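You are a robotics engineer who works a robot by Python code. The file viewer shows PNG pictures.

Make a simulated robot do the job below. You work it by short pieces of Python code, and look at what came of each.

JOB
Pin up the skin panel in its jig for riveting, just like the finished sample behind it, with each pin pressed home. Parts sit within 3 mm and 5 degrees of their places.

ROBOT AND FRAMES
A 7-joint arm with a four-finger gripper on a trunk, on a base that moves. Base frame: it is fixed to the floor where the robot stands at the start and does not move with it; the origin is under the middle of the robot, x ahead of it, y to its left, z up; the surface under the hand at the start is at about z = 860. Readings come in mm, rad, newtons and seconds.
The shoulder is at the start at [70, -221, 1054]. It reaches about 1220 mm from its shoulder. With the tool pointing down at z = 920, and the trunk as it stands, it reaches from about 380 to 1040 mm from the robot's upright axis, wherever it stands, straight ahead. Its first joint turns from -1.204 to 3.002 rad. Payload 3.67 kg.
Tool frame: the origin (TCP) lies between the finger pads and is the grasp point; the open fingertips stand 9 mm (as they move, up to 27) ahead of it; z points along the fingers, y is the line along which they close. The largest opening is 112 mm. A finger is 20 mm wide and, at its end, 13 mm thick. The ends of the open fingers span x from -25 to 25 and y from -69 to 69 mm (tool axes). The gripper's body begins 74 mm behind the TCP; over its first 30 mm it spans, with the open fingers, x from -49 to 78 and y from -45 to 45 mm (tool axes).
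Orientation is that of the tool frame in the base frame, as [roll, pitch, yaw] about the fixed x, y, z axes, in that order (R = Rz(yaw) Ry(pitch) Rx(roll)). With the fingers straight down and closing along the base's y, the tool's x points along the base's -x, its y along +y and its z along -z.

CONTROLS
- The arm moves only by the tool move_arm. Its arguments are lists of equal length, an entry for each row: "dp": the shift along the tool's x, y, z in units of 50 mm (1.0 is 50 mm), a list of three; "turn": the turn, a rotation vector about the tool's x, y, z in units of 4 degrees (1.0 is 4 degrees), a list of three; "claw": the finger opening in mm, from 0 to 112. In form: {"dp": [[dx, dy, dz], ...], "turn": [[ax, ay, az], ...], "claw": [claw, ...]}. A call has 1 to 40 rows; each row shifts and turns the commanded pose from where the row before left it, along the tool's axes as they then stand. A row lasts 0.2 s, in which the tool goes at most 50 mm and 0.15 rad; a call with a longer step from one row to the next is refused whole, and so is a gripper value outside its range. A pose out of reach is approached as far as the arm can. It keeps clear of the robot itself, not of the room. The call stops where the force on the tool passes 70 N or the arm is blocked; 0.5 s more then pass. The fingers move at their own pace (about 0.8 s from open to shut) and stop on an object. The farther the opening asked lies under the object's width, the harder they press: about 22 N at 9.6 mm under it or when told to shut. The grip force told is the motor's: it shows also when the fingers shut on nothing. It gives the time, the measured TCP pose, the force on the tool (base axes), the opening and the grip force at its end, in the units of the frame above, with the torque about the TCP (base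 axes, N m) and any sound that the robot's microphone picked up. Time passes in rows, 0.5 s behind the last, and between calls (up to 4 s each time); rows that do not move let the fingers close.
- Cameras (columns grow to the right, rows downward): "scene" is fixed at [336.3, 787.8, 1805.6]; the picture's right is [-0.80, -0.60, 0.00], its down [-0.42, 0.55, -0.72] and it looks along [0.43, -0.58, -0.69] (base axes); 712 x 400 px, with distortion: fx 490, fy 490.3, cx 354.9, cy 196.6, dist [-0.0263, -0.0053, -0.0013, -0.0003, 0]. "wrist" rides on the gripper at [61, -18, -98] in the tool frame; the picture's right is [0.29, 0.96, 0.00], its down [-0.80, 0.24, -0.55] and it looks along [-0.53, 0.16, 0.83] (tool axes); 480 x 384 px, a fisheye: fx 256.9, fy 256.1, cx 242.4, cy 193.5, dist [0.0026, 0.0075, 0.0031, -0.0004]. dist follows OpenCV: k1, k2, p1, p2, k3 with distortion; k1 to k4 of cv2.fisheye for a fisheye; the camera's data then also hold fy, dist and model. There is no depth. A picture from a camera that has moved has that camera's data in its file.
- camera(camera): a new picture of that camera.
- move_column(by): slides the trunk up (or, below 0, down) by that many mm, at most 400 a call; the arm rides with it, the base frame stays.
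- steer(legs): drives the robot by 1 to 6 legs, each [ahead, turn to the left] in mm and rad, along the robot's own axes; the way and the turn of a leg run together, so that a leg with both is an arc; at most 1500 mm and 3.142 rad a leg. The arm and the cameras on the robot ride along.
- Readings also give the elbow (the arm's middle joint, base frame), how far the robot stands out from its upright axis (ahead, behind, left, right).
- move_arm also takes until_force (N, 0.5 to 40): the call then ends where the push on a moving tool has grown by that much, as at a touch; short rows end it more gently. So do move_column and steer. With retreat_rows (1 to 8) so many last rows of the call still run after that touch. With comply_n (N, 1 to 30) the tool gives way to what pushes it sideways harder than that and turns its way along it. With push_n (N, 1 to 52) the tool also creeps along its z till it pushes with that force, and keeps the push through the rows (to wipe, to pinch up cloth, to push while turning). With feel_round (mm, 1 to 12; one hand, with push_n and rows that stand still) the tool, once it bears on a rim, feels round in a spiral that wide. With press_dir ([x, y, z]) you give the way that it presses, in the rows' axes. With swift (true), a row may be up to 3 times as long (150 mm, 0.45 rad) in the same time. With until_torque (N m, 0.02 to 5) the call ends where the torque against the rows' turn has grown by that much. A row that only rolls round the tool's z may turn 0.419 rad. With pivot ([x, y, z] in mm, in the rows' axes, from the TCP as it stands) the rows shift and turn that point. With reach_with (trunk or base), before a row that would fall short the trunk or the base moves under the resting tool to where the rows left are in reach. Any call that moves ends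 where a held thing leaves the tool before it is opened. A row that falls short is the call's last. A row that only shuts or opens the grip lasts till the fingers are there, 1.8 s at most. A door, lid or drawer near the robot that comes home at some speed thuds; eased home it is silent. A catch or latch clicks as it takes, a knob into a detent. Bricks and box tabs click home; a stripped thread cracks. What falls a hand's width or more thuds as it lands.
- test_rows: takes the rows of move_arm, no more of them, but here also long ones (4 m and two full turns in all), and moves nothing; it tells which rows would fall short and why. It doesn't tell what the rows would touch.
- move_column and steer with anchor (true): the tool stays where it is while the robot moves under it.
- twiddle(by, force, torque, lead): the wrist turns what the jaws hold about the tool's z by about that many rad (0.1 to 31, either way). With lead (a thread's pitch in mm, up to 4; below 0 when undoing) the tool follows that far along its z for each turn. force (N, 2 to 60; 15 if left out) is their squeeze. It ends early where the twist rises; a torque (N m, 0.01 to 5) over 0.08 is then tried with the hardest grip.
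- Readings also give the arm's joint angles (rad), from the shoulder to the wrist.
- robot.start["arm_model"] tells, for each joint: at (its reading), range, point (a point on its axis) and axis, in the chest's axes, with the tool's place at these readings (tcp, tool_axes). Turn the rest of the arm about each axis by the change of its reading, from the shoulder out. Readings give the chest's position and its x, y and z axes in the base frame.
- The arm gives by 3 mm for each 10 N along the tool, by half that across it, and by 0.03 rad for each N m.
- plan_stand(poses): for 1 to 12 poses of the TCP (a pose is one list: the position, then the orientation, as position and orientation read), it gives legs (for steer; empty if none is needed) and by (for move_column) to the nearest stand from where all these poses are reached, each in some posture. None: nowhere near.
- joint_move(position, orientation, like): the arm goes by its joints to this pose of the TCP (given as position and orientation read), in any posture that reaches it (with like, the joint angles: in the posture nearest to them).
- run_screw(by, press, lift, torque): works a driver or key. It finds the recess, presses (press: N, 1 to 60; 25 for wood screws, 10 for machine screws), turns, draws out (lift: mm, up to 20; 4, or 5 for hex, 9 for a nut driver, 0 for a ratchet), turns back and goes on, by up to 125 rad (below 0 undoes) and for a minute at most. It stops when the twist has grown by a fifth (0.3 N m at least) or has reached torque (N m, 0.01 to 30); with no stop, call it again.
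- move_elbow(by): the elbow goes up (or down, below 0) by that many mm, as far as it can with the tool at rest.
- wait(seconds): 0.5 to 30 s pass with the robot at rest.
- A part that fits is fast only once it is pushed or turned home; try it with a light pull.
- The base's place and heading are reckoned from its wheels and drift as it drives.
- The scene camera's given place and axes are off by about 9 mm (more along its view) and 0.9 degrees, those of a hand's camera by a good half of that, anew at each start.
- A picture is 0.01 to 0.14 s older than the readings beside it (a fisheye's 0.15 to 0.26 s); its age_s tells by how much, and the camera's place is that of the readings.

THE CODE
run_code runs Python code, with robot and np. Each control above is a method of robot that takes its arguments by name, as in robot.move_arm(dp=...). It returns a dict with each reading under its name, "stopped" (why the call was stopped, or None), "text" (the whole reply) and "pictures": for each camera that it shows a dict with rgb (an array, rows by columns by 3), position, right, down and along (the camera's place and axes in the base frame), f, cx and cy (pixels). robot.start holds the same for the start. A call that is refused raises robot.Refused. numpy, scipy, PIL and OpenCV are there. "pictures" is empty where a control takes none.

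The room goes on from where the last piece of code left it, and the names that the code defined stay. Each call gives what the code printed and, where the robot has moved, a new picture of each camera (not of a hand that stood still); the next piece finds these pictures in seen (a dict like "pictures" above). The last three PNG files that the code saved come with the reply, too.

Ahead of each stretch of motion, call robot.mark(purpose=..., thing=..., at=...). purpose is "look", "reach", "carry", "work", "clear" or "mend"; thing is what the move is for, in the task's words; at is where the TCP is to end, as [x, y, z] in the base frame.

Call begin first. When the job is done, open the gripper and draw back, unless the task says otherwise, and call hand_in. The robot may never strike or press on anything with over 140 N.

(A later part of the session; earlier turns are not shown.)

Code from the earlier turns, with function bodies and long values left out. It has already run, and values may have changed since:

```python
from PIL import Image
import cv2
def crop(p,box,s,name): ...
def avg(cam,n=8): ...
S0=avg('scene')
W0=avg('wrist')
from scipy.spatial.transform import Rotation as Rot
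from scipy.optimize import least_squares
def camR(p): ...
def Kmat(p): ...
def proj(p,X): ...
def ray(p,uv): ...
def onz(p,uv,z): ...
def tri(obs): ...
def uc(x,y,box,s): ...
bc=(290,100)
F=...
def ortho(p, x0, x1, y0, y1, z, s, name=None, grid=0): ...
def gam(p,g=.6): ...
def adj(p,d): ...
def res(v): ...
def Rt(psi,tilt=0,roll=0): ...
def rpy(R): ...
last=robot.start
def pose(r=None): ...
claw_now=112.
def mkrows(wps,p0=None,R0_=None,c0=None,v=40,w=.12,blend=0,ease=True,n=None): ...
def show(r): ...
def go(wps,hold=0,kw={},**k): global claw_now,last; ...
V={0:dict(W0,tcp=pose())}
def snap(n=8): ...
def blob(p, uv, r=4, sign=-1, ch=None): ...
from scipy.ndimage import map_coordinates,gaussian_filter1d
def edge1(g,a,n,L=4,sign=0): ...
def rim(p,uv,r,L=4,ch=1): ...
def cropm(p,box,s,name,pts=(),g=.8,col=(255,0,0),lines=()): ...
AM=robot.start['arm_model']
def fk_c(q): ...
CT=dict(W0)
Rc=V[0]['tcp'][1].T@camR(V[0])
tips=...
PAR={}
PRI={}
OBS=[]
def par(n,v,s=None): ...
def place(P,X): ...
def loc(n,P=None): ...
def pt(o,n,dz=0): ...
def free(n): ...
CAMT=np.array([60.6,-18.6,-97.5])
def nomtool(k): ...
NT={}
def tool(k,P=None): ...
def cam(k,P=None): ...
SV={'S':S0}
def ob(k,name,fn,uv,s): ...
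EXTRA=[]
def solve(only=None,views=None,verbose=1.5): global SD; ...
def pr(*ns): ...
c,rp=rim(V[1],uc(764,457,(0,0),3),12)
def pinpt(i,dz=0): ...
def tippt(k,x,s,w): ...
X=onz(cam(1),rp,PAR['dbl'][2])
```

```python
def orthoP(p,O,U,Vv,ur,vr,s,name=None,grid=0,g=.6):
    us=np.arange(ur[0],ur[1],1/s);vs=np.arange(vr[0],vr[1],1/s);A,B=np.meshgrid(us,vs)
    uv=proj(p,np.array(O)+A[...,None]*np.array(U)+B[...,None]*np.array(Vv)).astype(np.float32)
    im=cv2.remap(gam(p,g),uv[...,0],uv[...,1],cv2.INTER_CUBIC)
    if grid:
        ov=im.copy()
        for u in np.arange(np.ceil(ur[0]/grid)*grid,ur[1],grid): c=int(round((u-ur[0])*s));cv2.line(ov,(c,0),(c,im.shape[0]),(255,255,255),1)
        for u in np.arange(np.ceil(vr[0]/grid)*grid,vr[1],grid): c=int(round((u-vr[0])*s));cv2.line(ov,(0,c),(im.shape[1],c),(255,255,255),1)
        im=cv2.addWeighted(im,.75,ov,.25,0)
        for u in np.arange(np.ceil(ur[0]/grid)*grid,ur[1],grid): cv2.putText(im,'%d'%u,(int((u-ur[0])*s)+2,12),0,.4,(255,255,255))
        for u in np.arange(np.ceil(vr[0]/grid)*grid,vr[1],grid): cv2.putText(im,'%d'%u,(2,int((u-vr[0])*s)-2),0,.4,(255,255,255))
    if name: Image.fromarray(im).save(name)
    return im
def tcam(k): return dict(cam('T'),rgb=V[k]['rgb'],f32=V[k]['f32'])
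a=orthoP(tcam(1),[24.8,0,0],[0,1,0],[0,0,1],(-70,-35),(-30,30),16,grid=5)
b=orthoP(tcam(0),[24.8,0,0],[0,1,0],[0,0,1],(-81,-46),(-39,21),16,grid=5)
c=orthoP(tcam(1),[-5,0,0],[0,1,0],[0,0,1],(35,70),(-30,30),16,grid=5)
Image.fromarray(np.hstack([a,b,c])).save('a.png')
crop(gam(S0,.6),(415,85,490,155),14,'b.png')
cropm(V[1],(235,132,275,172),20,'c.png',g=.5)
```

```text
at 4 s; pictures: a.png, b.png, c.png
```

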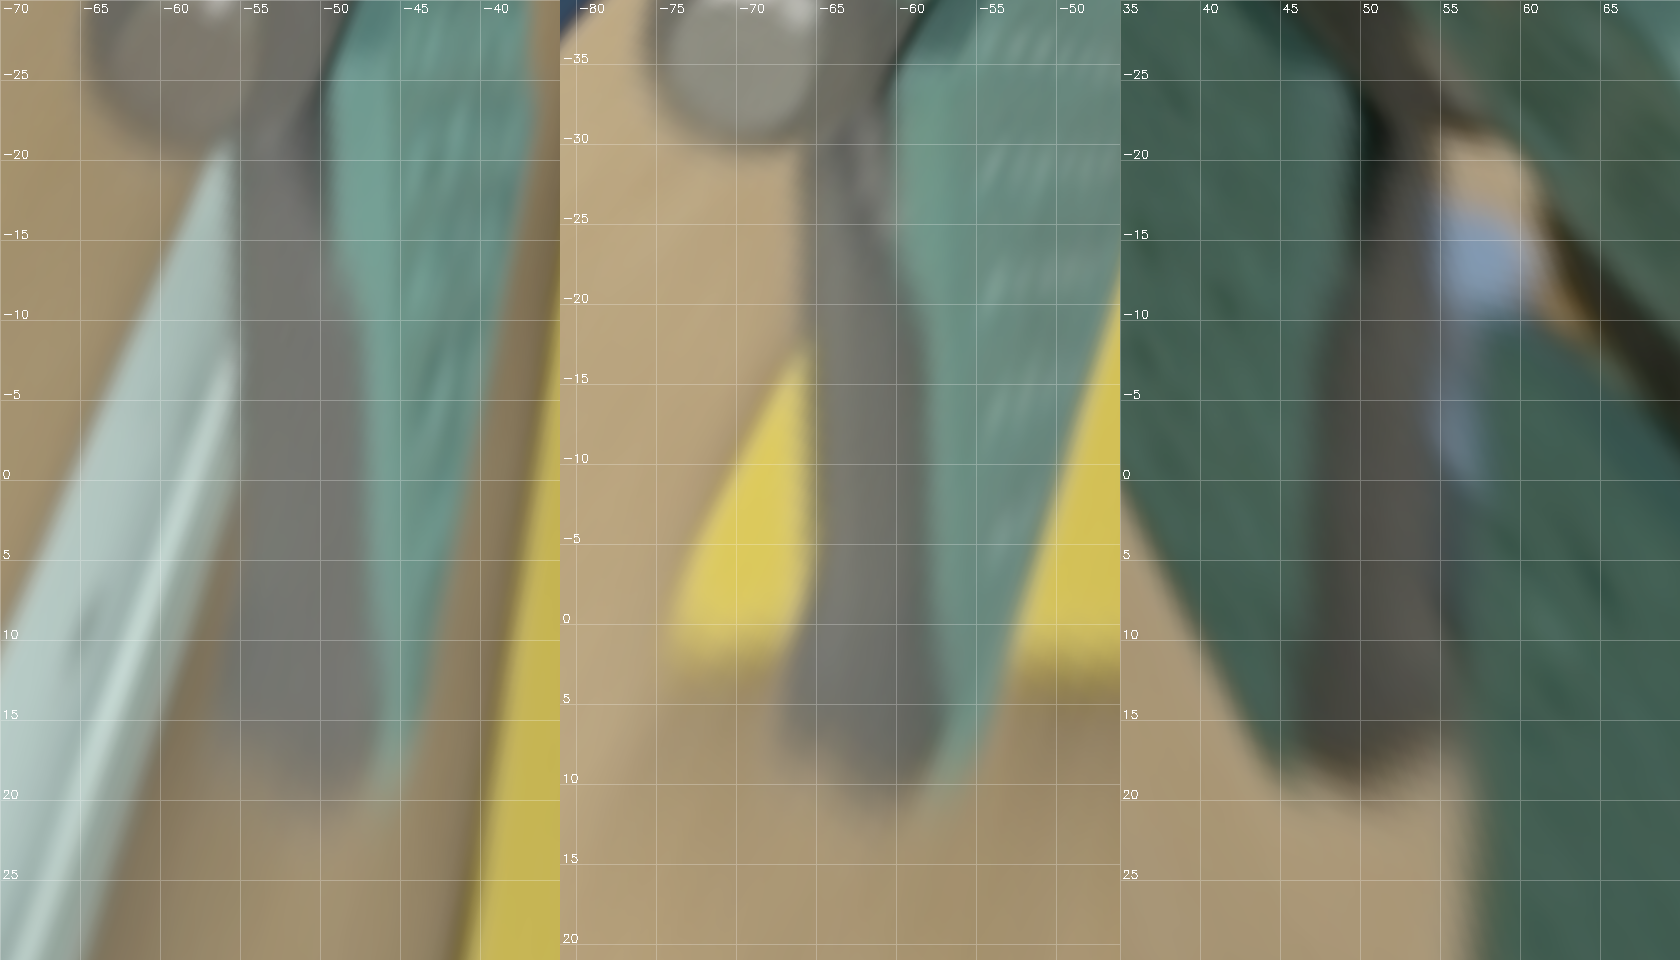

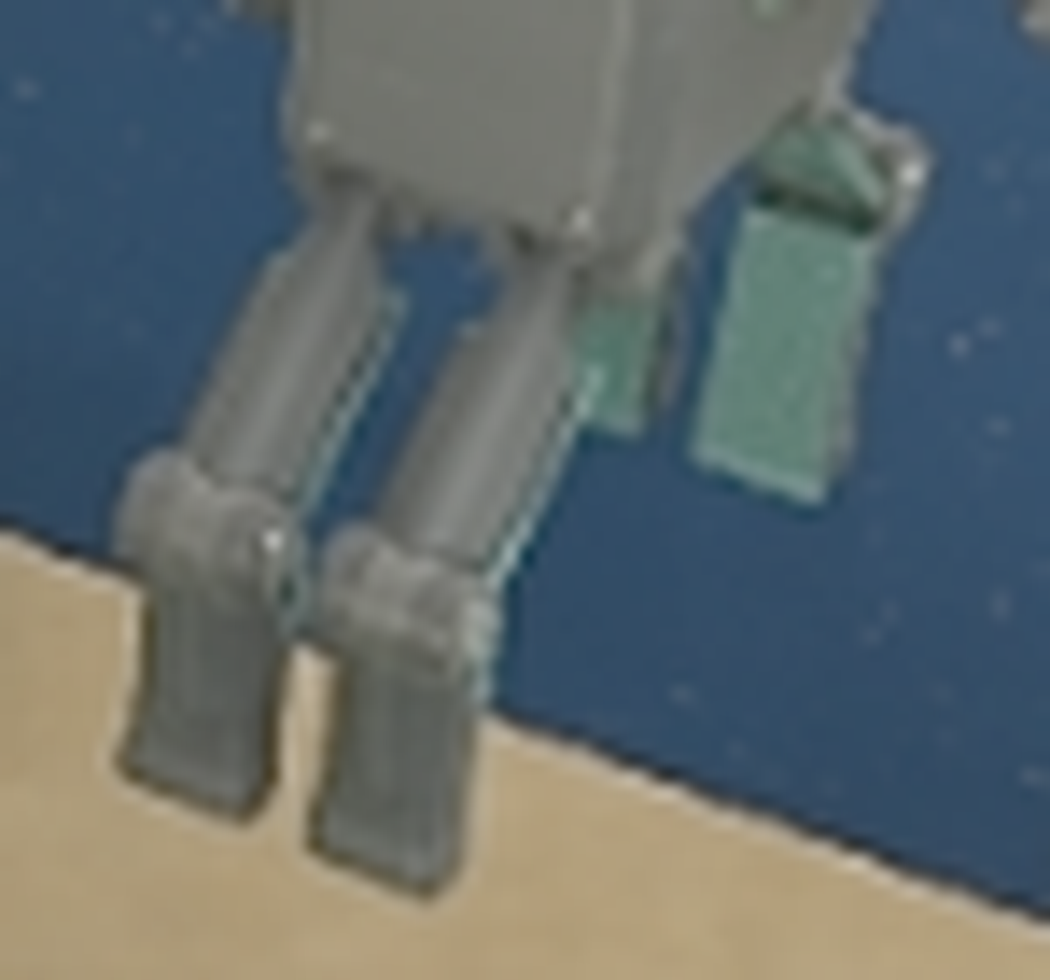

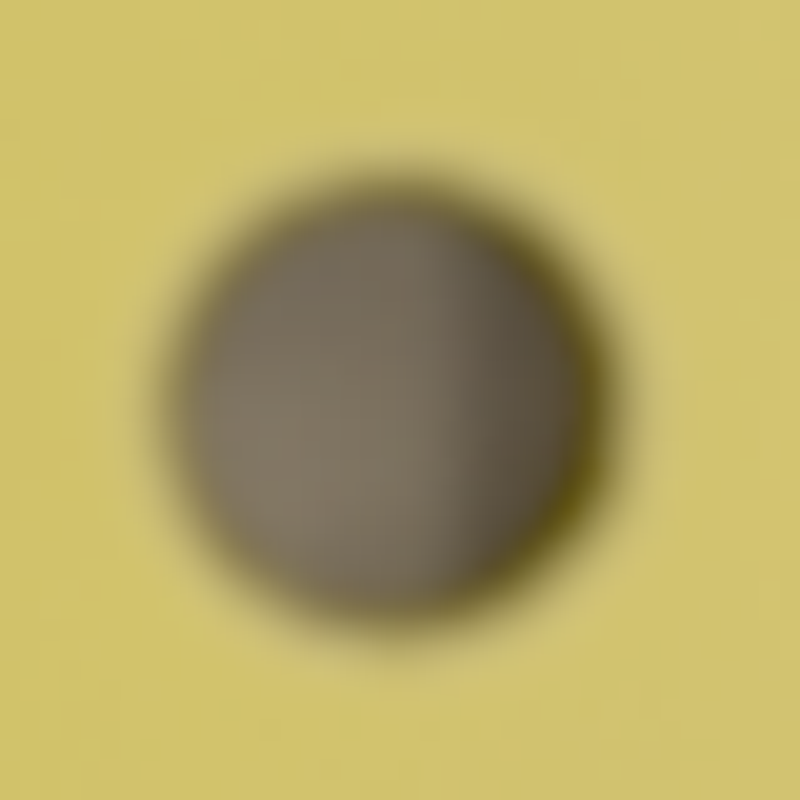

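```python
def ztip(w): return 27.5-(62-np.sqrt(62**2-(w/2-12.3)**2))
def dblgrip(back=0,P=None):
    P=PAR['dbl'] if P is None else P
    R=Rt(np.degrees(P[3]),20);g=place(P,[.5,-26.25,0]);return g-R@np.array([-15,0,ztip(82)-7+back]),R
t,R=dblgrip(28);print(t)
robot.mark(purpose='reach',thing='yellow doubler plate',at=dblgrip()[0].tolist())
go([(t,R,82)],v=30)
snap();SV['S2']=avg('scene',4)
cropm(V[2],(0,0,480,384),3,'a.png',[proj(cam(2),pt('dbl',n)(PAR)) for n in ('big','FM','NM','dF','dN')]+[proj(cam('T'),[x,s*last['width']/2,ztip(82)]) for x in(-25,-5,5,25) for s in(-1,1)])
t,R=V[2]['tcp'];print(R.T@(V[2]['position']-t))
```

```text
[ 842.08 -184.61  916.75]
stop None |pos [843.2, -185.8, 917.8] ori [-3.141, -0.347, -1.553] F [0.5, 0.0, -0.1] T [-0.01, 0.0, 0.03] w 82.5 g 0.0 q [2.316, 0.15, 0.408, 1.496, -0.836, -1.134, -0.929] elb [470.9, -284.6, 1377.3] base [1.9, 0.6, -0.001] chest [-0.5, 0.1, 1054.5] ["joints allow a turn about the tool's z of: [2.618, -2.269]"]
wrist std 3.2978995
view 2
scene std 0.6192862
[ 59.48 -19.15 -96.41]
at 6 s; pictures: scene, wrist, a.png
```

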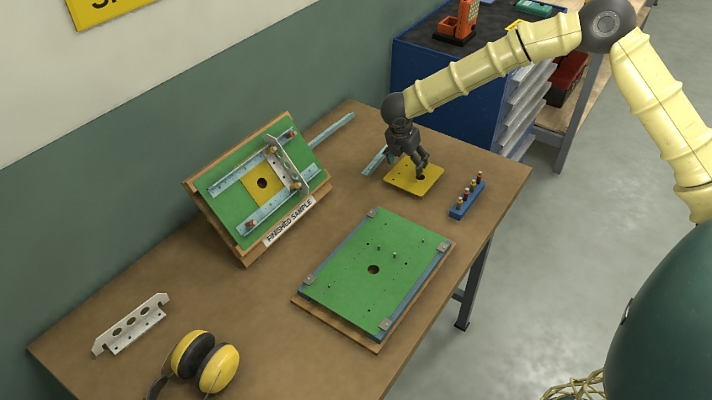

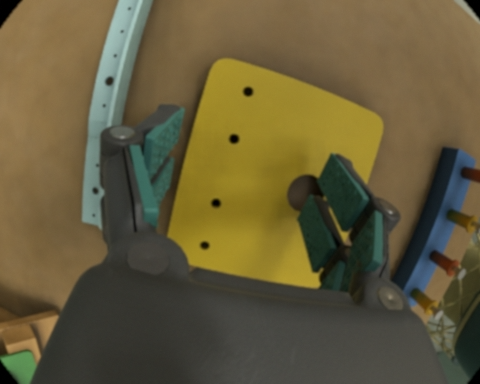

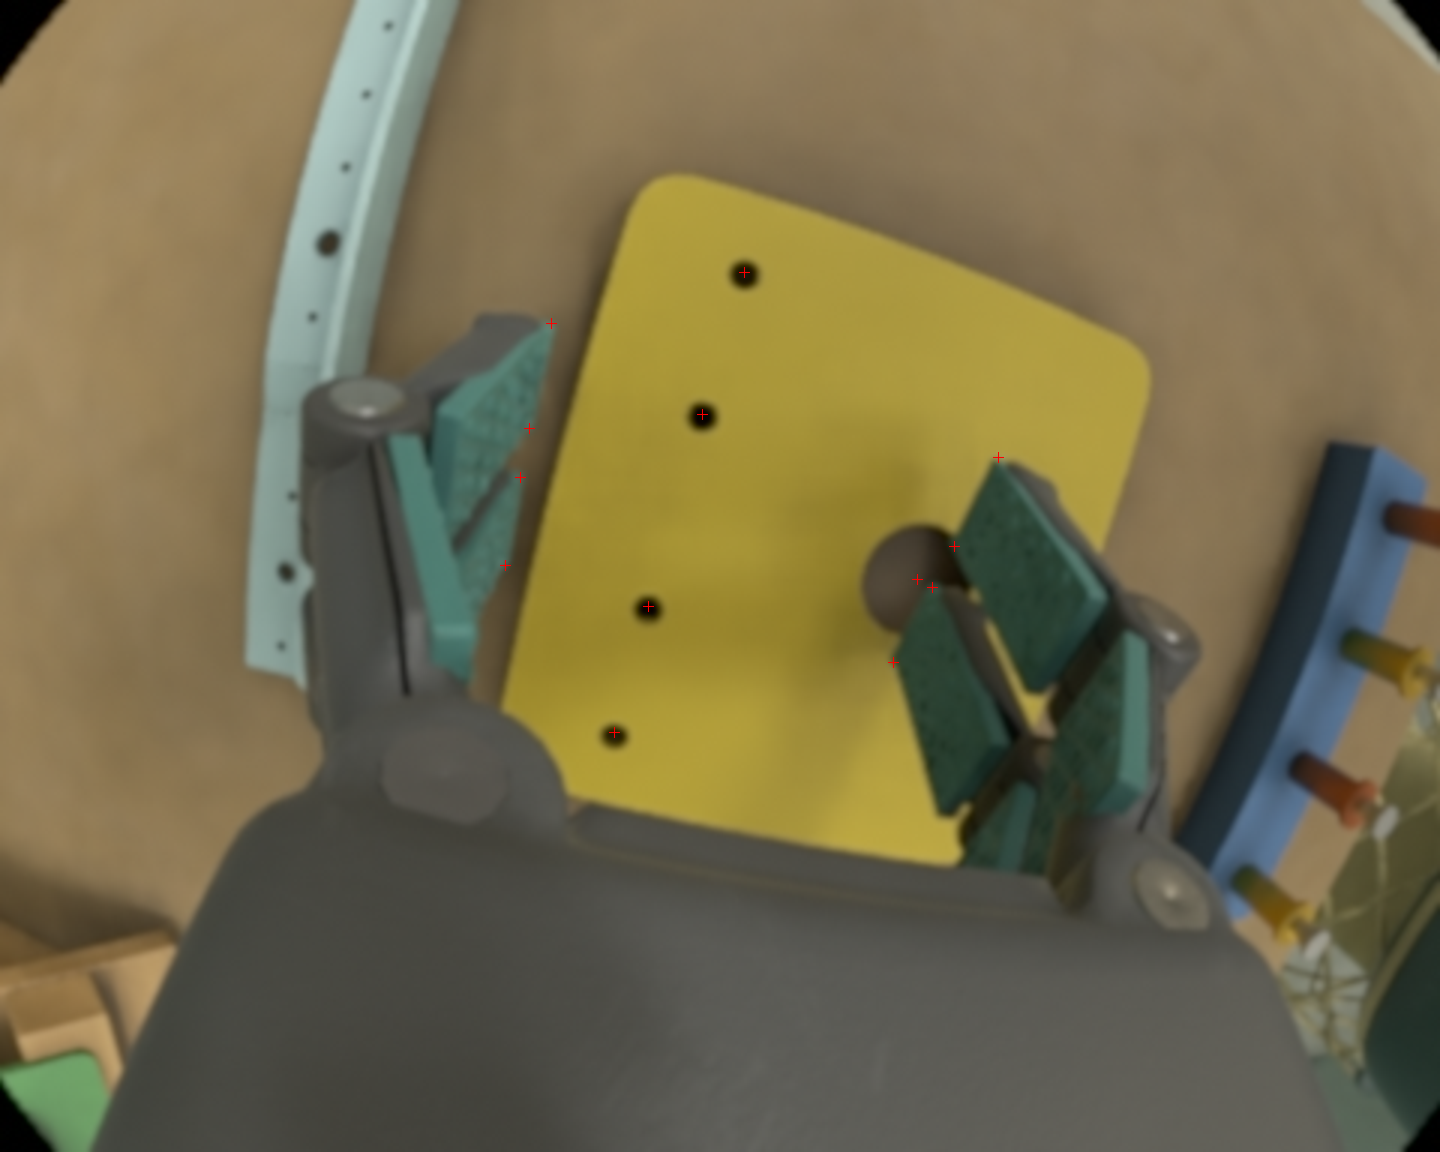

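```python
def hole(k,X,r,L=3,ang=None,Rm=np.eye(3),ch=1,sign=1,c=None):
    # fit a circle in the plane of X, return its centre's pixel, radius, rms
    c=c or cam(k);g=c['f32'][...,ch] if isinstance(ch,int) else c['f32']@np.array(ch);X=np.array(X,float)
    A=np.radians(np.arange(0,360,10) if ang is None else ang)
    for it in range(2):
        D=np.c_[np.cos(A),np.sin(A),0*A]@Rm.T;u=proj(c,X+r*D);n=proj(c,X+1.05*r*D)-u;n/=np.linalg.norm(n,axis=1)[:,None]
        e=np.array([edge1(g,a,b,L,sign)[0] for a,b in zip(u,n)]);d=ray(c,e);Y=c['position']+d*(((X-c['position'])@Rm[:,2])/(d@Rm[:,2]))[:,None];Y=((Y-X)@Rm)[:,:2]
        o=least_squares(lambda a:np.linalg.norm(Y-a[:2],axis=1)-a[2],[0,0,r],loss='soft_l1',f_scale=.1);X=X+Rm[:,:2]@o.x[:2];r=o.x[2]
    return proj(c,X),r,np.sqrt(np.mean(o.fun**2))
def obh(k,o,n,r=3.2,s=.2,**kw):
    u,rr,e=hole(k,pt(o,n)(PAR),r,**kw);print(k,o,n,u,'d',u-proj(cam(k),pt(o,n)(PAR)),'r %.2f rms %.2f'%(rr,e));ob(k,o+n,pt(o,n),u,s)
for n in('FM','NM','dF','dN'): obh(2,'dbl',n)
obh(2,'dbl','big',13.5,.3,ang=np.arange(160,350,5))
obh(2,'st1','s+b',s=.4);obh(2,'st1','s+c',s=.6)
solve();pr('wc','dim','jig','dbl','st1','tip0','tip1','fx','v0','v1','v2')
c=cam(2)
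for gm in(1,2.2):
    cc=dict(c,f32=255*(c['f32']/255)**gm);print(gm,hole(2,pt('dbl','big')(PAR),13.5,ang=np.arange(160,350,5),c=cc),hole(2,pt('dbl','dN')(PAR),3.2,c=cc))
    for X,D in (([0,-65,0],[0,-1,0]),([-50,-65,0],[0,-1,0]),([-50,65,0],[0,1,0]),([-72,-40,0],[-1,0,0]),([-72,40,0],[-1,0,0])):
        a=proj(c,place(PAR['dbl'],X));b=proj(c,place(PAR['dbl'],np.add(X,D)))-a;e=edge1(cc['f32'][...,1],a,b/np.linalg.norm(b),4,-1)[0]
        print('  ',X,(onz(c,e,PAR['dbl'][2])-PAR['dbl'][:3])@Rot.from_euler('z',PAR['dbl'][3]).as_matrix())
for k in V:
    R=camR(V[k])@Rc.T;print(k,'fit',tool(k)[0],'by cam',V[k]['position']-R@CAMT,'read',V[k]['tcp'][0])
t,R=tool(2);t2,R2=dblgrip();print('to go',R.T@(t2-t),np.degrees(Rot.from_matrix(R.T@R2).as_rotvec()))
cropm(V[2],(275,145,375,245),10,'a.png',[proj(cam('T'),[x,s*(last['width']/2+PAR['fx'][2]),ztip(82)]) for x in(-24.6,-5,5,24.6) for s in(-1,1)],g=.55)
```

```text
2 dbl FM [204.32 245.01] d [-0.13  1.25] r 2.90 rms 0.03
2 dbl NM [247.69  91.19] d [0.08 0.78] r 2.95 rms 0.03
2 dbl dF [215.62 202.64] d [-0.06  1.03] r 2.79 rms 0.07
2 dbl dN [233.7  138.48] d [0.07 0.78] r 2.86 rms 0.05
2 dbl big [305.19 193.9 ] d [-0.22  1.39] r 13.70 rms 0.77
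2 st1 s+b [109.06  80.69] d [-0.6   0.57] r 3.20 rms 0.06
2 st1 s+c [ 94.96 190.37] d [-0.48  1.02] r 2.42 rms 0.08
cost 16.8 n 124
wc [-1.3825, 1.6631, -7.4094, 0.0083, -0.0056, -0.0061] +- [0.42, 0.812, 1.637, 0.003, 0.002, 0.002]
dim [53.7349, 37.8583, 119.752, 21.8455, 19.6823] +- [0.228, 0.262, 0.579, 0.122, 0.28]
jig [709.5737, 161.4816, 892.4976, 0.0179] +- [1.025, 1.106, 2.181, 0.003]
dbl [815.8383, -185.2083, 873.4103, 1.5859] +- [0.505, 0.612, 1.822, 0.003]
st1 [953.8192, -261.6495, 861.7429, 0.0779] +- [0.808, 0.845, 1.989, 0.005]
tip0 [10.1834] +- [1.272]
tip1 [18.8091] +- [1.367]
fx [24.594, 4.9605, -0.4752] +- [0.3, 0.222, 0.493]
v0 [-0.0271, -0.0532, 0.0134, 0.001, 0.0007, -0.0011] +- [0.486, 0.478, 0.481, 0.002, 0.002, 0.002]
v1 [0.0666, 0.2815, 0.1102, 0.0, -0.0004, 0.0016] +- [0.404, 0.406, 0.427, 0.002, 0.002, 0.002]
v2 [0.0069, -0.1966, -0.1157, -0.0, 0.0004, -0.0004] +- [0.396, 0.404, 0.445, 0.002, 0.002, 0.002]
1 (array([305.19, 193.91]), np.float64(13.624619122355723), np.float64(0.7657165391360725)) (array([233.7 , 138.48]), np.float64(2.846326453916578), np.float64(0.051121370211652695))
   [0, -65, 0] [ -0.   -64.97   0.  ]
   [-50, -65, 0] [-50.   -64.96   0.  ]
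   [-50, 65, 0] [-50.    64.94   0.  ]
   [-72, -40, 0] [-71.78 -40.     0.  ]
   [-72, 40, 0] [-71.86  40.     0.  ]
2.2 (array([305.3 , 193.75]), np.float64(13.841171398732753), np.float64(0.7653854497748607)) (array([233.7 , 138.48]), np.float64(3.386445359035774), np.float64(0.060625845104910495))
   [0, -65, 0] [ -0.   -64.68   0.  ]
   [-50, -65, 0] [-50.   -64.73   0.  ]
   [-50, 65, 0] [-50.    64.77   0.  ]
   [-72, -40, 0] [-71.62 -40.     0.  ]
   [-72, 40, 0] [-71.69  40.     0.  ]
0 fit [ 654.22   -7.66 1213.22] by cam [ 654.29   -7.91 1213.21] read [ 654.2   -7.3 1213.2]
1 fit [ 820.32 -174.01 1039.74] by cam [ 820.51 -174.38 1038.86] read [ 820.  -174.2 1040.4]
2 fit [ 843.36 -185.64  917.  ] by cam [ 843.51 -185.08  916.44] read [ 843.2 -185.8  917.8]
to go [-1.13  1.27 27.05] [-0.03  0.1   0.19]
at 6 s; pictures: a.png
```

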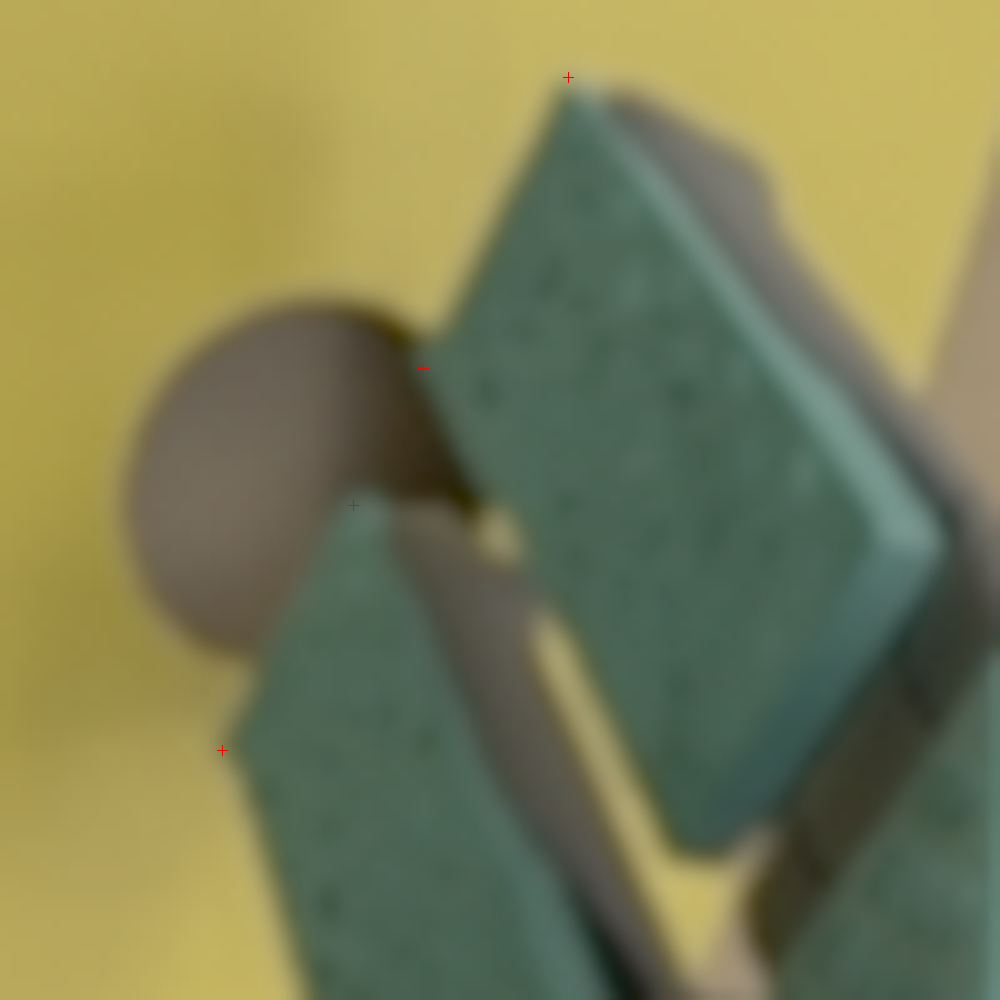

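```python
def rel(d,rv=(0,0,0),n=3,claw=None,hold=0,**kw):
    global last,claw_now
    c=claw_now if claw is None else float(claw);claw_now=c
    last=robot.move_arm(dp=[(np.array(d,float)/50/n).tolist()]*n+[[0,0,0]]*hold,turn=[(np.array(rv,float)/4/n).tolist()]*n+[[0,0,0]]*hold,claw=[c]*(n+hold),**kw);show(last);return last
OBS[:]=[o for o in OBS if not(o[0]==2 and o[1]=='dblbig')]
rel([-1.1,1.2,15],[0,.1,.2],n=3)
snap()
for n in('FM','NM','dF','dN'): obh(3,'dbl',n,L=4)
solve();pr('wc','dbl','v3')
t,R=tool(3);t2,R2=dblgrip();print('to go',R.T@(t2-t),np.degrees(Rot.from_matrix(R.T@R2).as_rotvec()))
for k in V:
    R=camR(V[k])@Rc.T;print(k,'fit',tool(k)[0],'by cam',V[k]['position']-R@CAMT,'read',V[k]['tcp'][0])
A=np.radians(np.arange(0,361,10));circ=np.c_[np.cos(A),np.sin(A),0*A]
cropm(V[3],(275,145,375,245),10,'a.png',lines=[proj(cam(3),pt('dbl','big')(PAR)+14*circ)],g=.55)
```

```text
stop None |pos [841.9, -188.9, 902.5] ori [-3.141, -0.347, -1.551] F [0.2, 0.1, 1.8] T [-0.01, 0.02, 0.02] w 82.5 g 0.2 q [2.304, 0.15, 0.398, 1.506, -0.843, -1.112, -0.92] elb [477.0, -284.4, 1374.7] base [1.9, 0.6, -0.001] chest [-0.4, 0.1, 1054.5] ["joints allow a turn about the tool's z of: [2.793, -2.269]"]
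wrist std 4.475624
view 3
3 dbl FM [200.29 256.62] d [-0.29 -3.14] r 2.86 rms 0.06
3 dbl NM [246.08  92.64] d [-0.97 -1.23] r 2.93 rms 0.03
3 dbl dF [211.75 212.56] d [-0.51 -2.96] r 2.76 rms 0.04
3 dbl dN [230.88 143.96] d [-0.74 -2.16] r 2.87 rms 0.03
cost 22.2 n 130
wc [-1.3916, 1.8192, -7.6001, 0.0099, -0.0056, -0.0059] +- [0.419, 0.797, 1.624, 0.003, 0.002, 0.002]
dbl [815.923, -185.7004, 871.7306, 1.5861] +- [0.452, 0.564, 1.76, 0.003]
v3 [-0.3504, 0.5087, 1.0184, 0.0, -0.0007, -0.0001] +- [0.32, 0.329, 0.379, 0.002, 0.002, 0.002]
to go [-0.17 -0.03 14.76] [-0.11  0.13  0.14]
0 fit [ 654.18   -7.64 1213.25] by cam [ 654.29   -7.91 1213.21] read [ 654.2   -7.3 1213.2]
1 fit [ 820.42 -174.16 1039.54] by cam [ 820.51 -174.38 1038.86] read [ 820.  -174.2 1040.4]
2 fit [ 843.65 -186.02  916.15] by cam [ 843.51 -185.08  916.44] read [ 843.2 -185.8  917.8]
3 fit [ 842.18 -189.44  903.45] by cam [ 843.16 -190.99  902.35] read [ 841.9 -188.9  902.5]
at 7 s; pictures: scene, wrist, a.png
```

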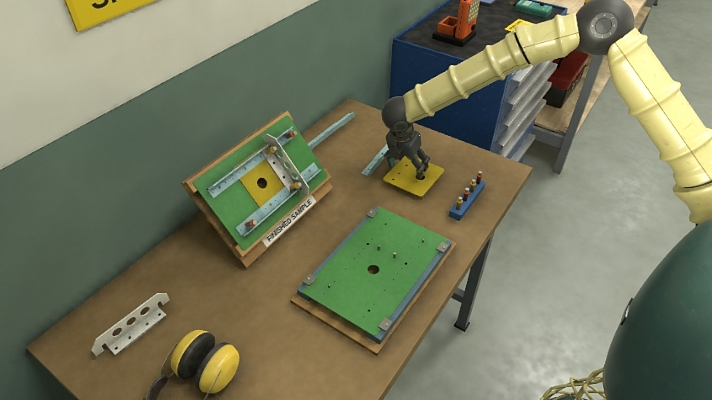

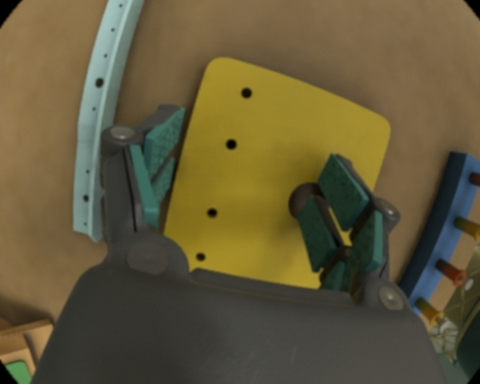

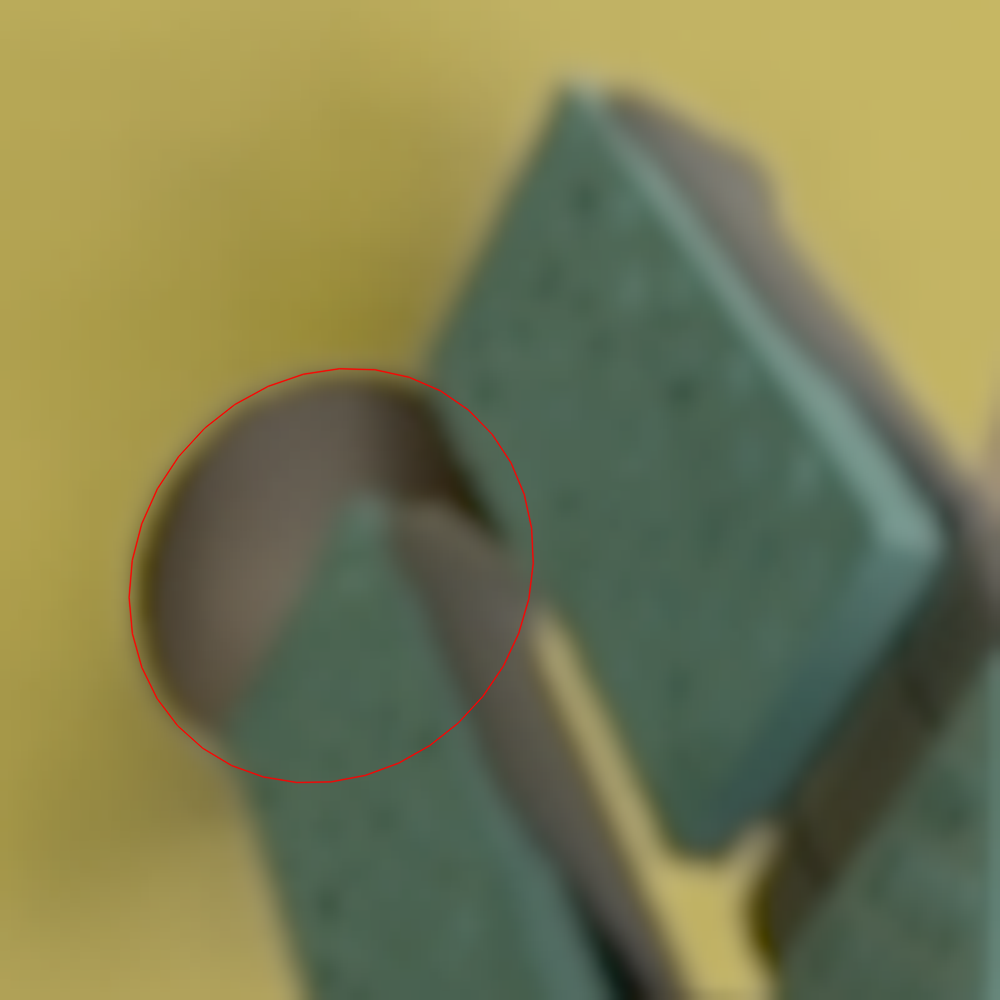

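```python
old=V[3];p=avg('wrist',16);print(p['position'],old['position'])
V[3]=dict(old,f32=p['f32'],rgb=p['rgb'])
for n in('FM','NM','dF','dN'): obh(3,'dbl',n,L=4)
for k in (2,3): obh(k,'dbl','big',13.5,.3,ang=np.arange(165,320,5))
obh(1,'dbl','big',13.5,.2)
for n in PRI:
    if n[0]=='v': PRI[n][1][:3]=.7
solve();pr('wc','dim','dbl','v2','v3')
t,R=tool(3);t2,R2=dblgrip();print('to go',R.T@(t2-t),np.degrees(Rot.from_matrix(R.T@R2).as_rotvec()), R.T@(t-tool(2)[0]))
```

```text
wrist std 2.9941072
[ 862.  -214.4 1014.7] [ 862.  -214.4 1014.7]
3 dbl FM [200.29 256.61] d [ 0.08 -0.11] r 2.90 rms 0.06
3 dbl NM [246.08  92.63] d [-0.02  0.12] r 2.98 rms 0.03
3 dbl dF [211.76 212.52] d [-0.04 -0.15] r 2.78 rms 0.05
3 dbl dN [230.88 143.96] d [-0.03 -0.  ] r 2.92 rms 0.03
2 dbl big [301.28 198.4 ] d [-4.23  4.91] r 16.32 rms 0.82
3 dbl big [305.21 205.31] d [-2.95  2.79] r 15.01 rms 0.66
1 dbl big [254.17 151.89] d [-0.02 -0.02] r 13.31 rms 0.07
cost 97.9 n 136
  res 2 dblbig [ 3.36 -4.92]
  res 3 dblbig [ 1.9  -2.88]
wc [-1.4514, 1.6347, -7.7064, 0.0091, -0.0052, -0.0058] +- [0.438, 0.808, 1.647, 0.003, 0.003, 0.002]
dim [54.1089, 37.9911, 120.277, 22.0012, 19.495] +- [0.235, 0.266, 0.585, 0.112, 0.278]
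dbl [816.0015, -185.6074, 871.3854, 1.5849] +- [0.527, 0.629, 1.83, 0.003]
v2 [0.3112, -0.6437, -0.8935, -0.0002, 0.0005, -0.0006] +- [0.425, 0.427, 0.48, 0.002, 0.002, 0.002]
v3 [-0.352, 0.4683, 1.305, 0.0001, -0.0005, -0.0004] +- [0.426, 0.435, 0.492, 0.002, 0.002, 0.002]
to go [-0.48 -0.1  15.32] [-0.14  0.12  0.23] [-1.09  1.56 12.89]
at 7 s; pictures: none, as the robot has not moved
```

```python
OBS[:]=[o for o in OBS if not(o[0] in(2,3) and o[1]=='dblbig') and not(o[0]==1 and o[1]=='dbig')]
for k in (2,3): obh(k,'dbl','big',13.3,.3,ang=np.arange(-95,45,5))
solve();pr('wc','dim','dbl','v2','v3')
t,R=tool(3);t2,R2=dblgrip();print('to go',R.T@(t2-t),np.degrees(Rot.from_matrix(R.T@R2).as_rotvec()), R.T@(t-tool(2)[0]))
Image.fromarray(np.hstack([orthoP(cam(k),pt('dbl','big')(PAR),[-1,0,0],[0,1,0],(-20,20),(-20,20),13,grid=5,g=.8) for k in(1,2,3)])).save('a.png')
```

```text
2 dbl big [305.62 193.58] d [0.98 0.1 ] r 13.69 rms 0.05
3 dbl big [308.08 202.47] d [0.98 0.04] r 13.69 rms 0.06
cost 19.1 n 134
wc [-1.4401, 1.8337, -7.5189, 0.01, -0.0052, -0.0058] +- [0.429, 0.805, 1.645, 0.003, 0.003, 0.002]
dim [53.9213, 38.0541, 120.1868, 21.9206, 19.8665] +- [0.228, 0.265, 0.583, 0.109, 0.272]
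dbl [815.9058, -185.6717, 871.7284, 1.5861] +- [0.525, 0.629, 1.824, 0.003]
v2 [0.2985, -0.5779, -1.0893, -0.0, 0.0007, -0.0001] +- [0.424, 0.426, 0.473, 0.002, 0.002, 0.002]
v3 [-0.3457, 0.53, 1.1906, -0.0, -0.0003, -0.0001] +- [0.426, 0.435, 0.487, 0.002, 0.002, 0.002]
to go [-0.24 -0.01 14.92] [-0.11  0.11  0.14] [-1.06  1.54 12.82]
at 7 s; pictures: a.png
```

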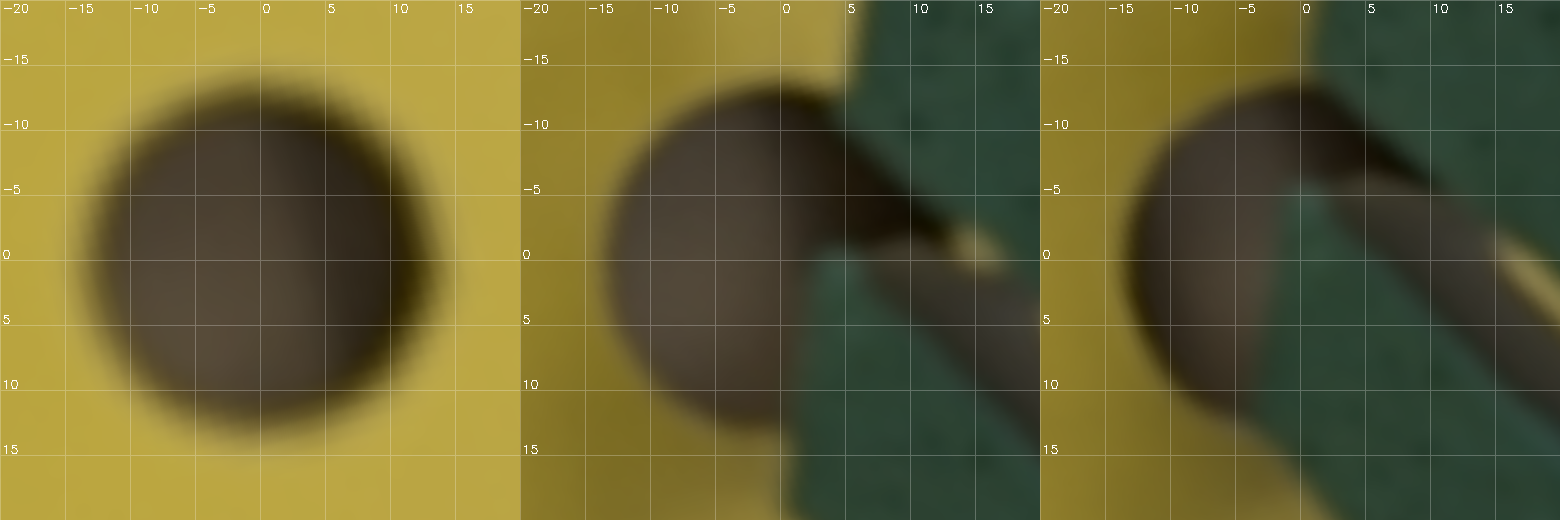

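```python
rel([-.3,0,17],n=10,until_force=3,hold=0)
snap()
def track(k,o,ns,r=3,sr=14,s=.2):
    # find dark holes near their predicted places
    from scipy.ndimage import gaussian_filter
    c=cam(k);g=c['f32'][...,1];D=gaussian_filter(g,2.5)-gaussian_filter(g,7);U=np.array([proj(c,pt(o,n)(PAR)) for n in ns])
    dy,dx=np.mgrid[-sr:sr+1,-sr:sr+1];sc=sum(map_coordinates(D,[u[1]+dy,u[0]+dx],order=1) for u in U);i=np.argmin(sc);sh=np.array([dx.flat[i],dy.flat[i]])
    for n,u in zip(ns,U):
        X=onz(c,u+sh,pt(o,n)(PAR)[2]);uu,rr,e=hole(k,X,r);print(k,o,n,uu,'d',uu-u,'r %.2f rms %.2f'%(rr,e));ob(k,o+n,pt(o,n),uu,s)
par('dbl4',PAR['dbl'],[3,3,.5,.03])
track(4,'dbl4',['NM','dF','dN']);track(4,'st1',['s+b','s+c'],s=.5)
solve(['v4','dbl4'],[4]);pr('v4','dbl4')
t,R=tool(4);t2,R2=dblgrip(0,PAR['dbl4']);print('to go',R.T@(t2-t),np.degrees(Rot.from_matrix(R.T@R2).as_rotvec()), R.T@(t-tool(3)[0]))
cropm(V[4],(130,90,400,300),5,'a.png',g=.6)
```

```text
stop stopped in row 7: the force on the tool changed by as much as was asked; the commanded pose now lies on the row's line, as far along as the tool got |pos [841.6, -191.6, 894.3] ori [3.141, -0.347, -1.553] F [-0.5, -0.2, 0.7] T [-0.04, -0.01, -0.01] w 82.6 g 0.7 q [2.295, 0.15, 0.391, 1.508, -0.845, -1.101, -0.918] elb [476.5, -286.8, 1371.4] base [1.9, 0.6, -0.001] chest [-0.6, 0.2, 1054.5] ["joints allow a turn about the tool's z of: [2.793, -2.269]", "stopped in row 7: the force on the tool changed by as much as was asked; the commanded pose now lies on the row's line, as far along as the tool got"]
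wrist std 4.513106
view 4
4 dbl4 NM [247.41  96.23] d [1.41 2.88] r 3.03 rms 0.03
4 dbl4 dF [210.66 224.11] d [0.64 3.31] r 3.00 rms 0.05
4 dbl4 dN [231.1  151.18] d [1.16 2.9 ] r 2.94 rms 0.06
4 st1 s+b [90.31 84.05] d [-0.52  0.91] r 3.16 rms 0.08
4 st1 s+c [ 77.81 205.79] d [-0.76  1.13] r 2.25 rms 0.23
cost 3.0 n 10
v4 [-0.0213, -0.4852, -0.5135, -0.0004, 0.0009, 0.0003] +- [0.296, 0.282, 0.344, 0.002, 0.002, 0.002]
dbl4 [814.9606, -184.5531, 872.134, 1.5812] +- [0.297, 0.323, 0.363, 0.003]
to go [-0.07  0.58  3.91] [-0.01  0.05  0.33] [-1.    0.33 10.29]
at 8 s; pictures: scene, wrist, a.png
```

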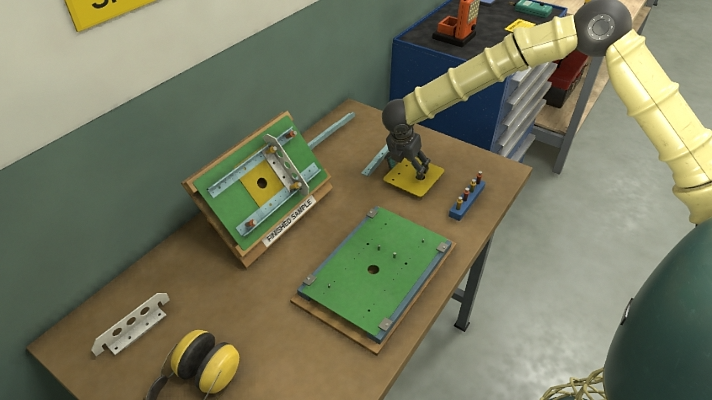

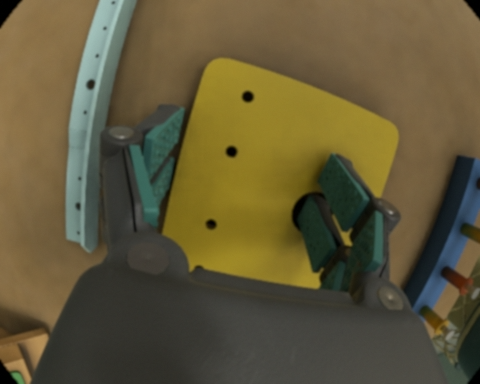

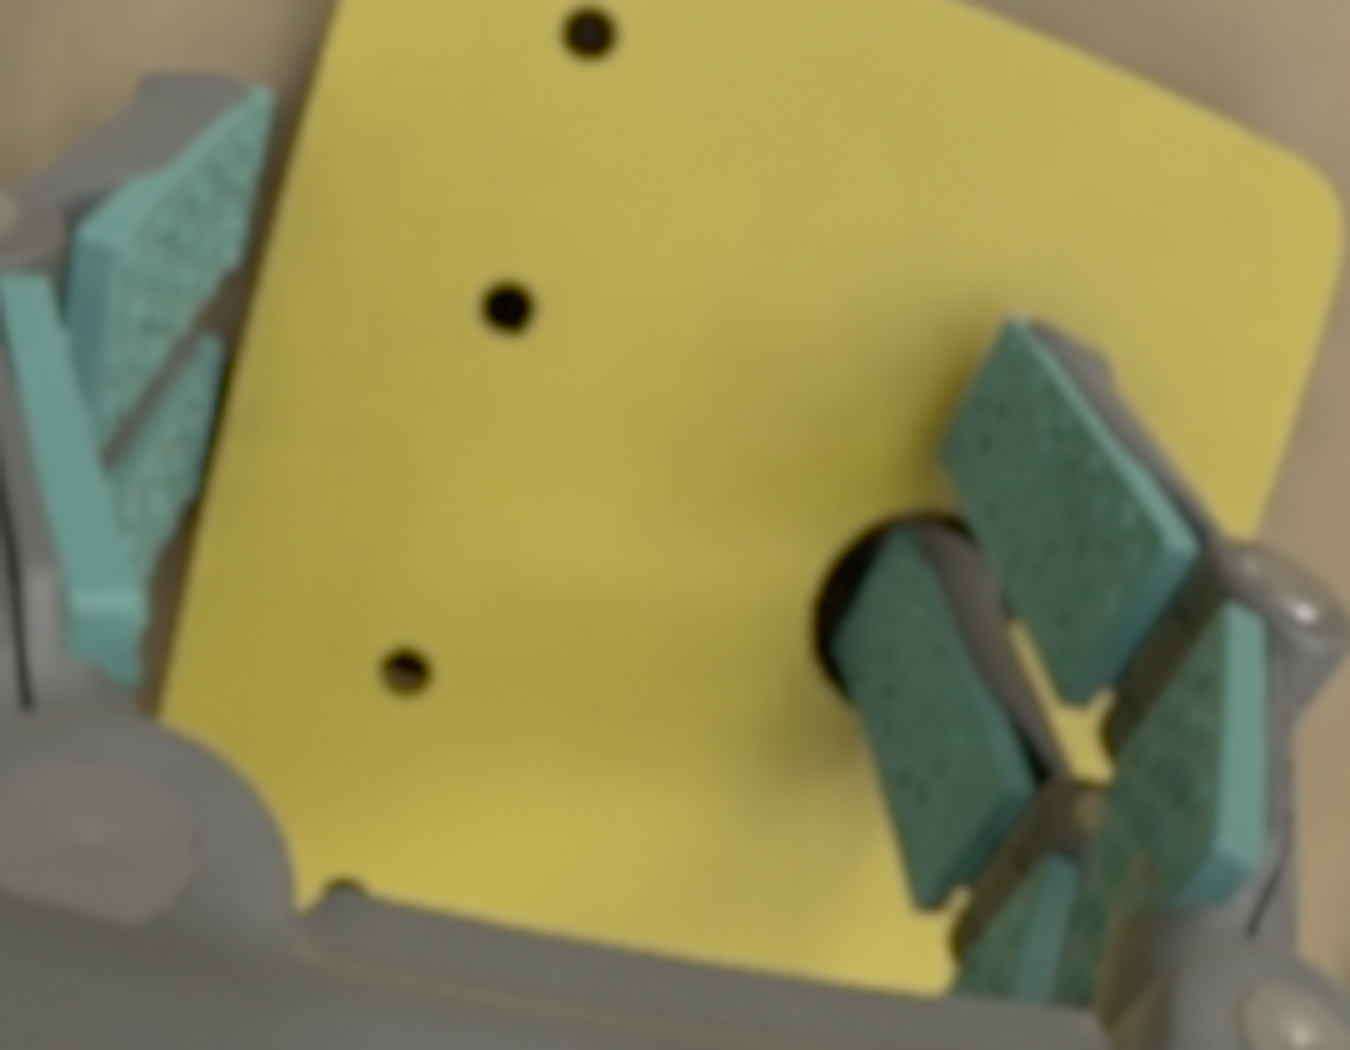

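```python
def fingers_in(k,o):
    t,R=tool(k);C=pt(o,'big')(PAR);Rp=Rot.from_euler('z',PAR[o][3]).as_matrix();w=V[k]['width']
    for x in(-25,-5,5):
        for y in(w/2,w/2+13):
            q=(t+R@[x,y,ztip(w)]-C)@Rp;d=R[:,2]@Rp;q0=q-d*q[2]/d[2];print(x,round(y-w/2),'tip',q,'at top',q0,'r %.1f'%np.hypot(*q0[:2]))
    print('outer pad gap',-85-((t+R@[-15,-w/2,ztip(w)]-C)@Rp)[1])
fingers_in(4,'dbl4')
orthoP(cam(4),pt('dbl4','big')(PAR),[-1,0,0],[0,1,0],(-25,25),(-25,25),18,'a.png',grid=5,g=.6);
```

```text
-25 0 tip [ 8.63 -5.26 -6.07] at top [10.84 -5.26  0.  ] r 12.0
-25 13 tip [ 8.56  7.74 -6.05] at top [10.76  7.74  0.  ] r 13.3
-5 0 tip [-10.17  -5.38   0.75] at top [-10.44  -5.38   0.  ] r 11.7
-5 13 tip [-10.24   7.62   0.78] at top [-10.52   7.62   0.  ] r 13.0
5 0 tip [-19.57  -5.43   4.16] at top [-21.08  -5.43   0.  ] r 21.8
5 13 tip [-19.64   7.57   4.19] at top [-21.16   7.57   0.  ] r 22.5
outer pad gap 2.9179425904836904
at 8 s; pictures: a.png
```

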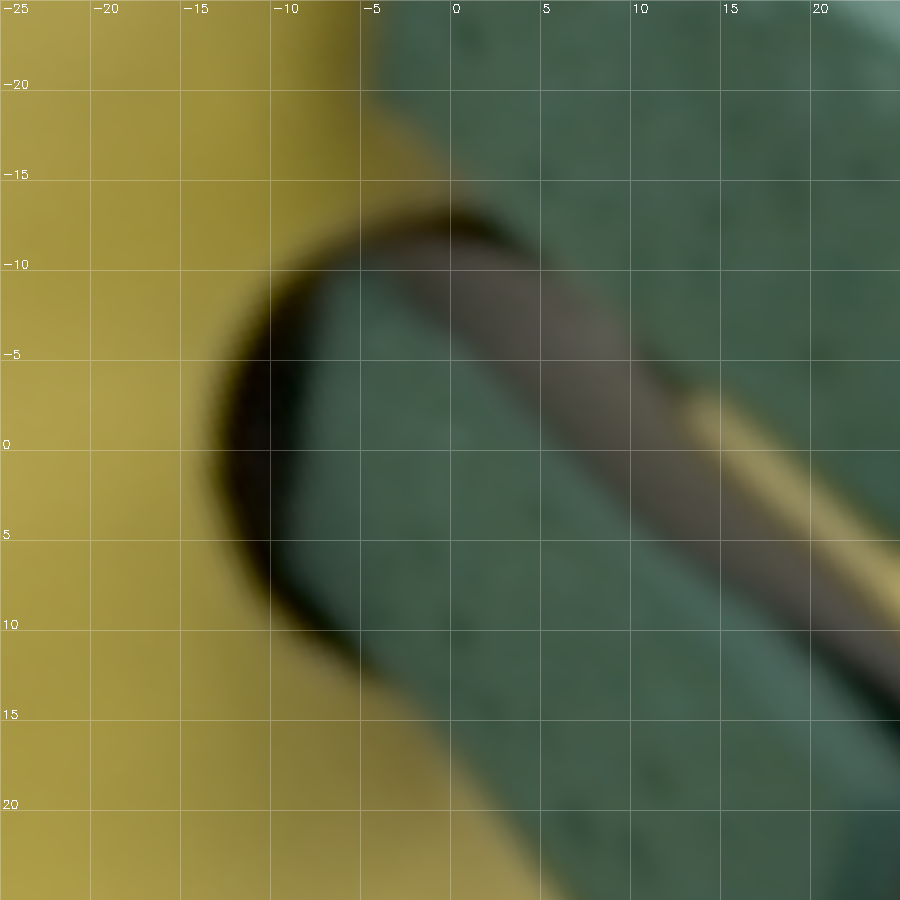

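```python
rel([0,-.7,4.5],n=3,hold=3)
snap()
par('dbl5',PAR['dbl4'],[3,3,.5,.03])
track(5,'dbl5',['NM','dF','dN']);track(5,'st1',['s+b','s+c'],s=.5)
solve(['v5','dbl5'],[5]);pr('v5','dbl5');fingers_in(5,'dbl5')
orthoP(cam(5),pt('dbl5','big')(PAR),[-1,0,0],[0,1,0],(-25,25),(-25,25),18,'a.png',grid=5,g=.6);
```

```text
stop None |pos [841.8, -191.9, 893.8] ori [3.137, -0.353, -1.553] F [-1.5, 1.3, 8.2] T [-0.08, 0.4, -0.06] w 84.0 g 2.7 q [2.292, 0.147, 0.389, 1.503, -0.843, -1.107, -0.918] elb [481.8, -283.4, 1370.6] base [1.9, 0.6, -0.001] chest [-1.0, 0.3, 1054.5] ['mean force: [-1.6, 0.86, 8.34]', "joints allow a turn about the tool's z of: [2.793, -2.269]"]
wrist std 2.6933303
view 5
5 dbl5 NM [247.2   96.67] d [0.17 0.38] r 3.05 rms 0.03
5 dbl5 dF [210.61 225.59] d [-0.04  1.7 ] r 3.03 rms 0.05
5 dbl5 dN [230.91 152.16] d [0.11 0.79] r 3.00 rms 0.05
5 st1 s+b [89.16 85.11] d [-0.88  0.84] r 3.16 rms 0.08
5 st1 s+c [ 77.1  207.26] d [-0.85  1.23] r 2.06 rms 0.26
cost 3.4 n 10
v5 [-0.0683, -0.4754, -0.7352, -0.0006, 0.0008, 0.0005] +- [0.294, 0.281, 0.344, 0.002, 0.002, 0.002]
dbl5 [814.7771, -184.6589, 872.7408, 1.5816] +- [0.296, 0.322, 0.362, 0.003]
-25 0 tip [ 8.42 -4.62 -6.74] at top [10.91 -4.64  0.  ] r 11.9
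-25 13 tip [ 8.39  8.38 -6.68] at top [10.85  8.36  0.  ] r 13.7
-5 0 tip [-10.34  -4.69   0.19] at top [-10.41  -4.69   0.  ] r 11.4
-5 13 tip [-10.38   8.31   0.24] at top [-10.47   8.31   0.  ] r 13.4
5 0 tip [-19.72  -4.73   3.65] at top [-21.07  -4.72   0.  ] r 21.6
5 13 tip [-19.76   8.27   3.7 ] at top [-21.13   8.28   0.  ] r 22.7
outer pad gap 3.653839231380971
at 10 s; pictures: scene, wrist, a.png
```

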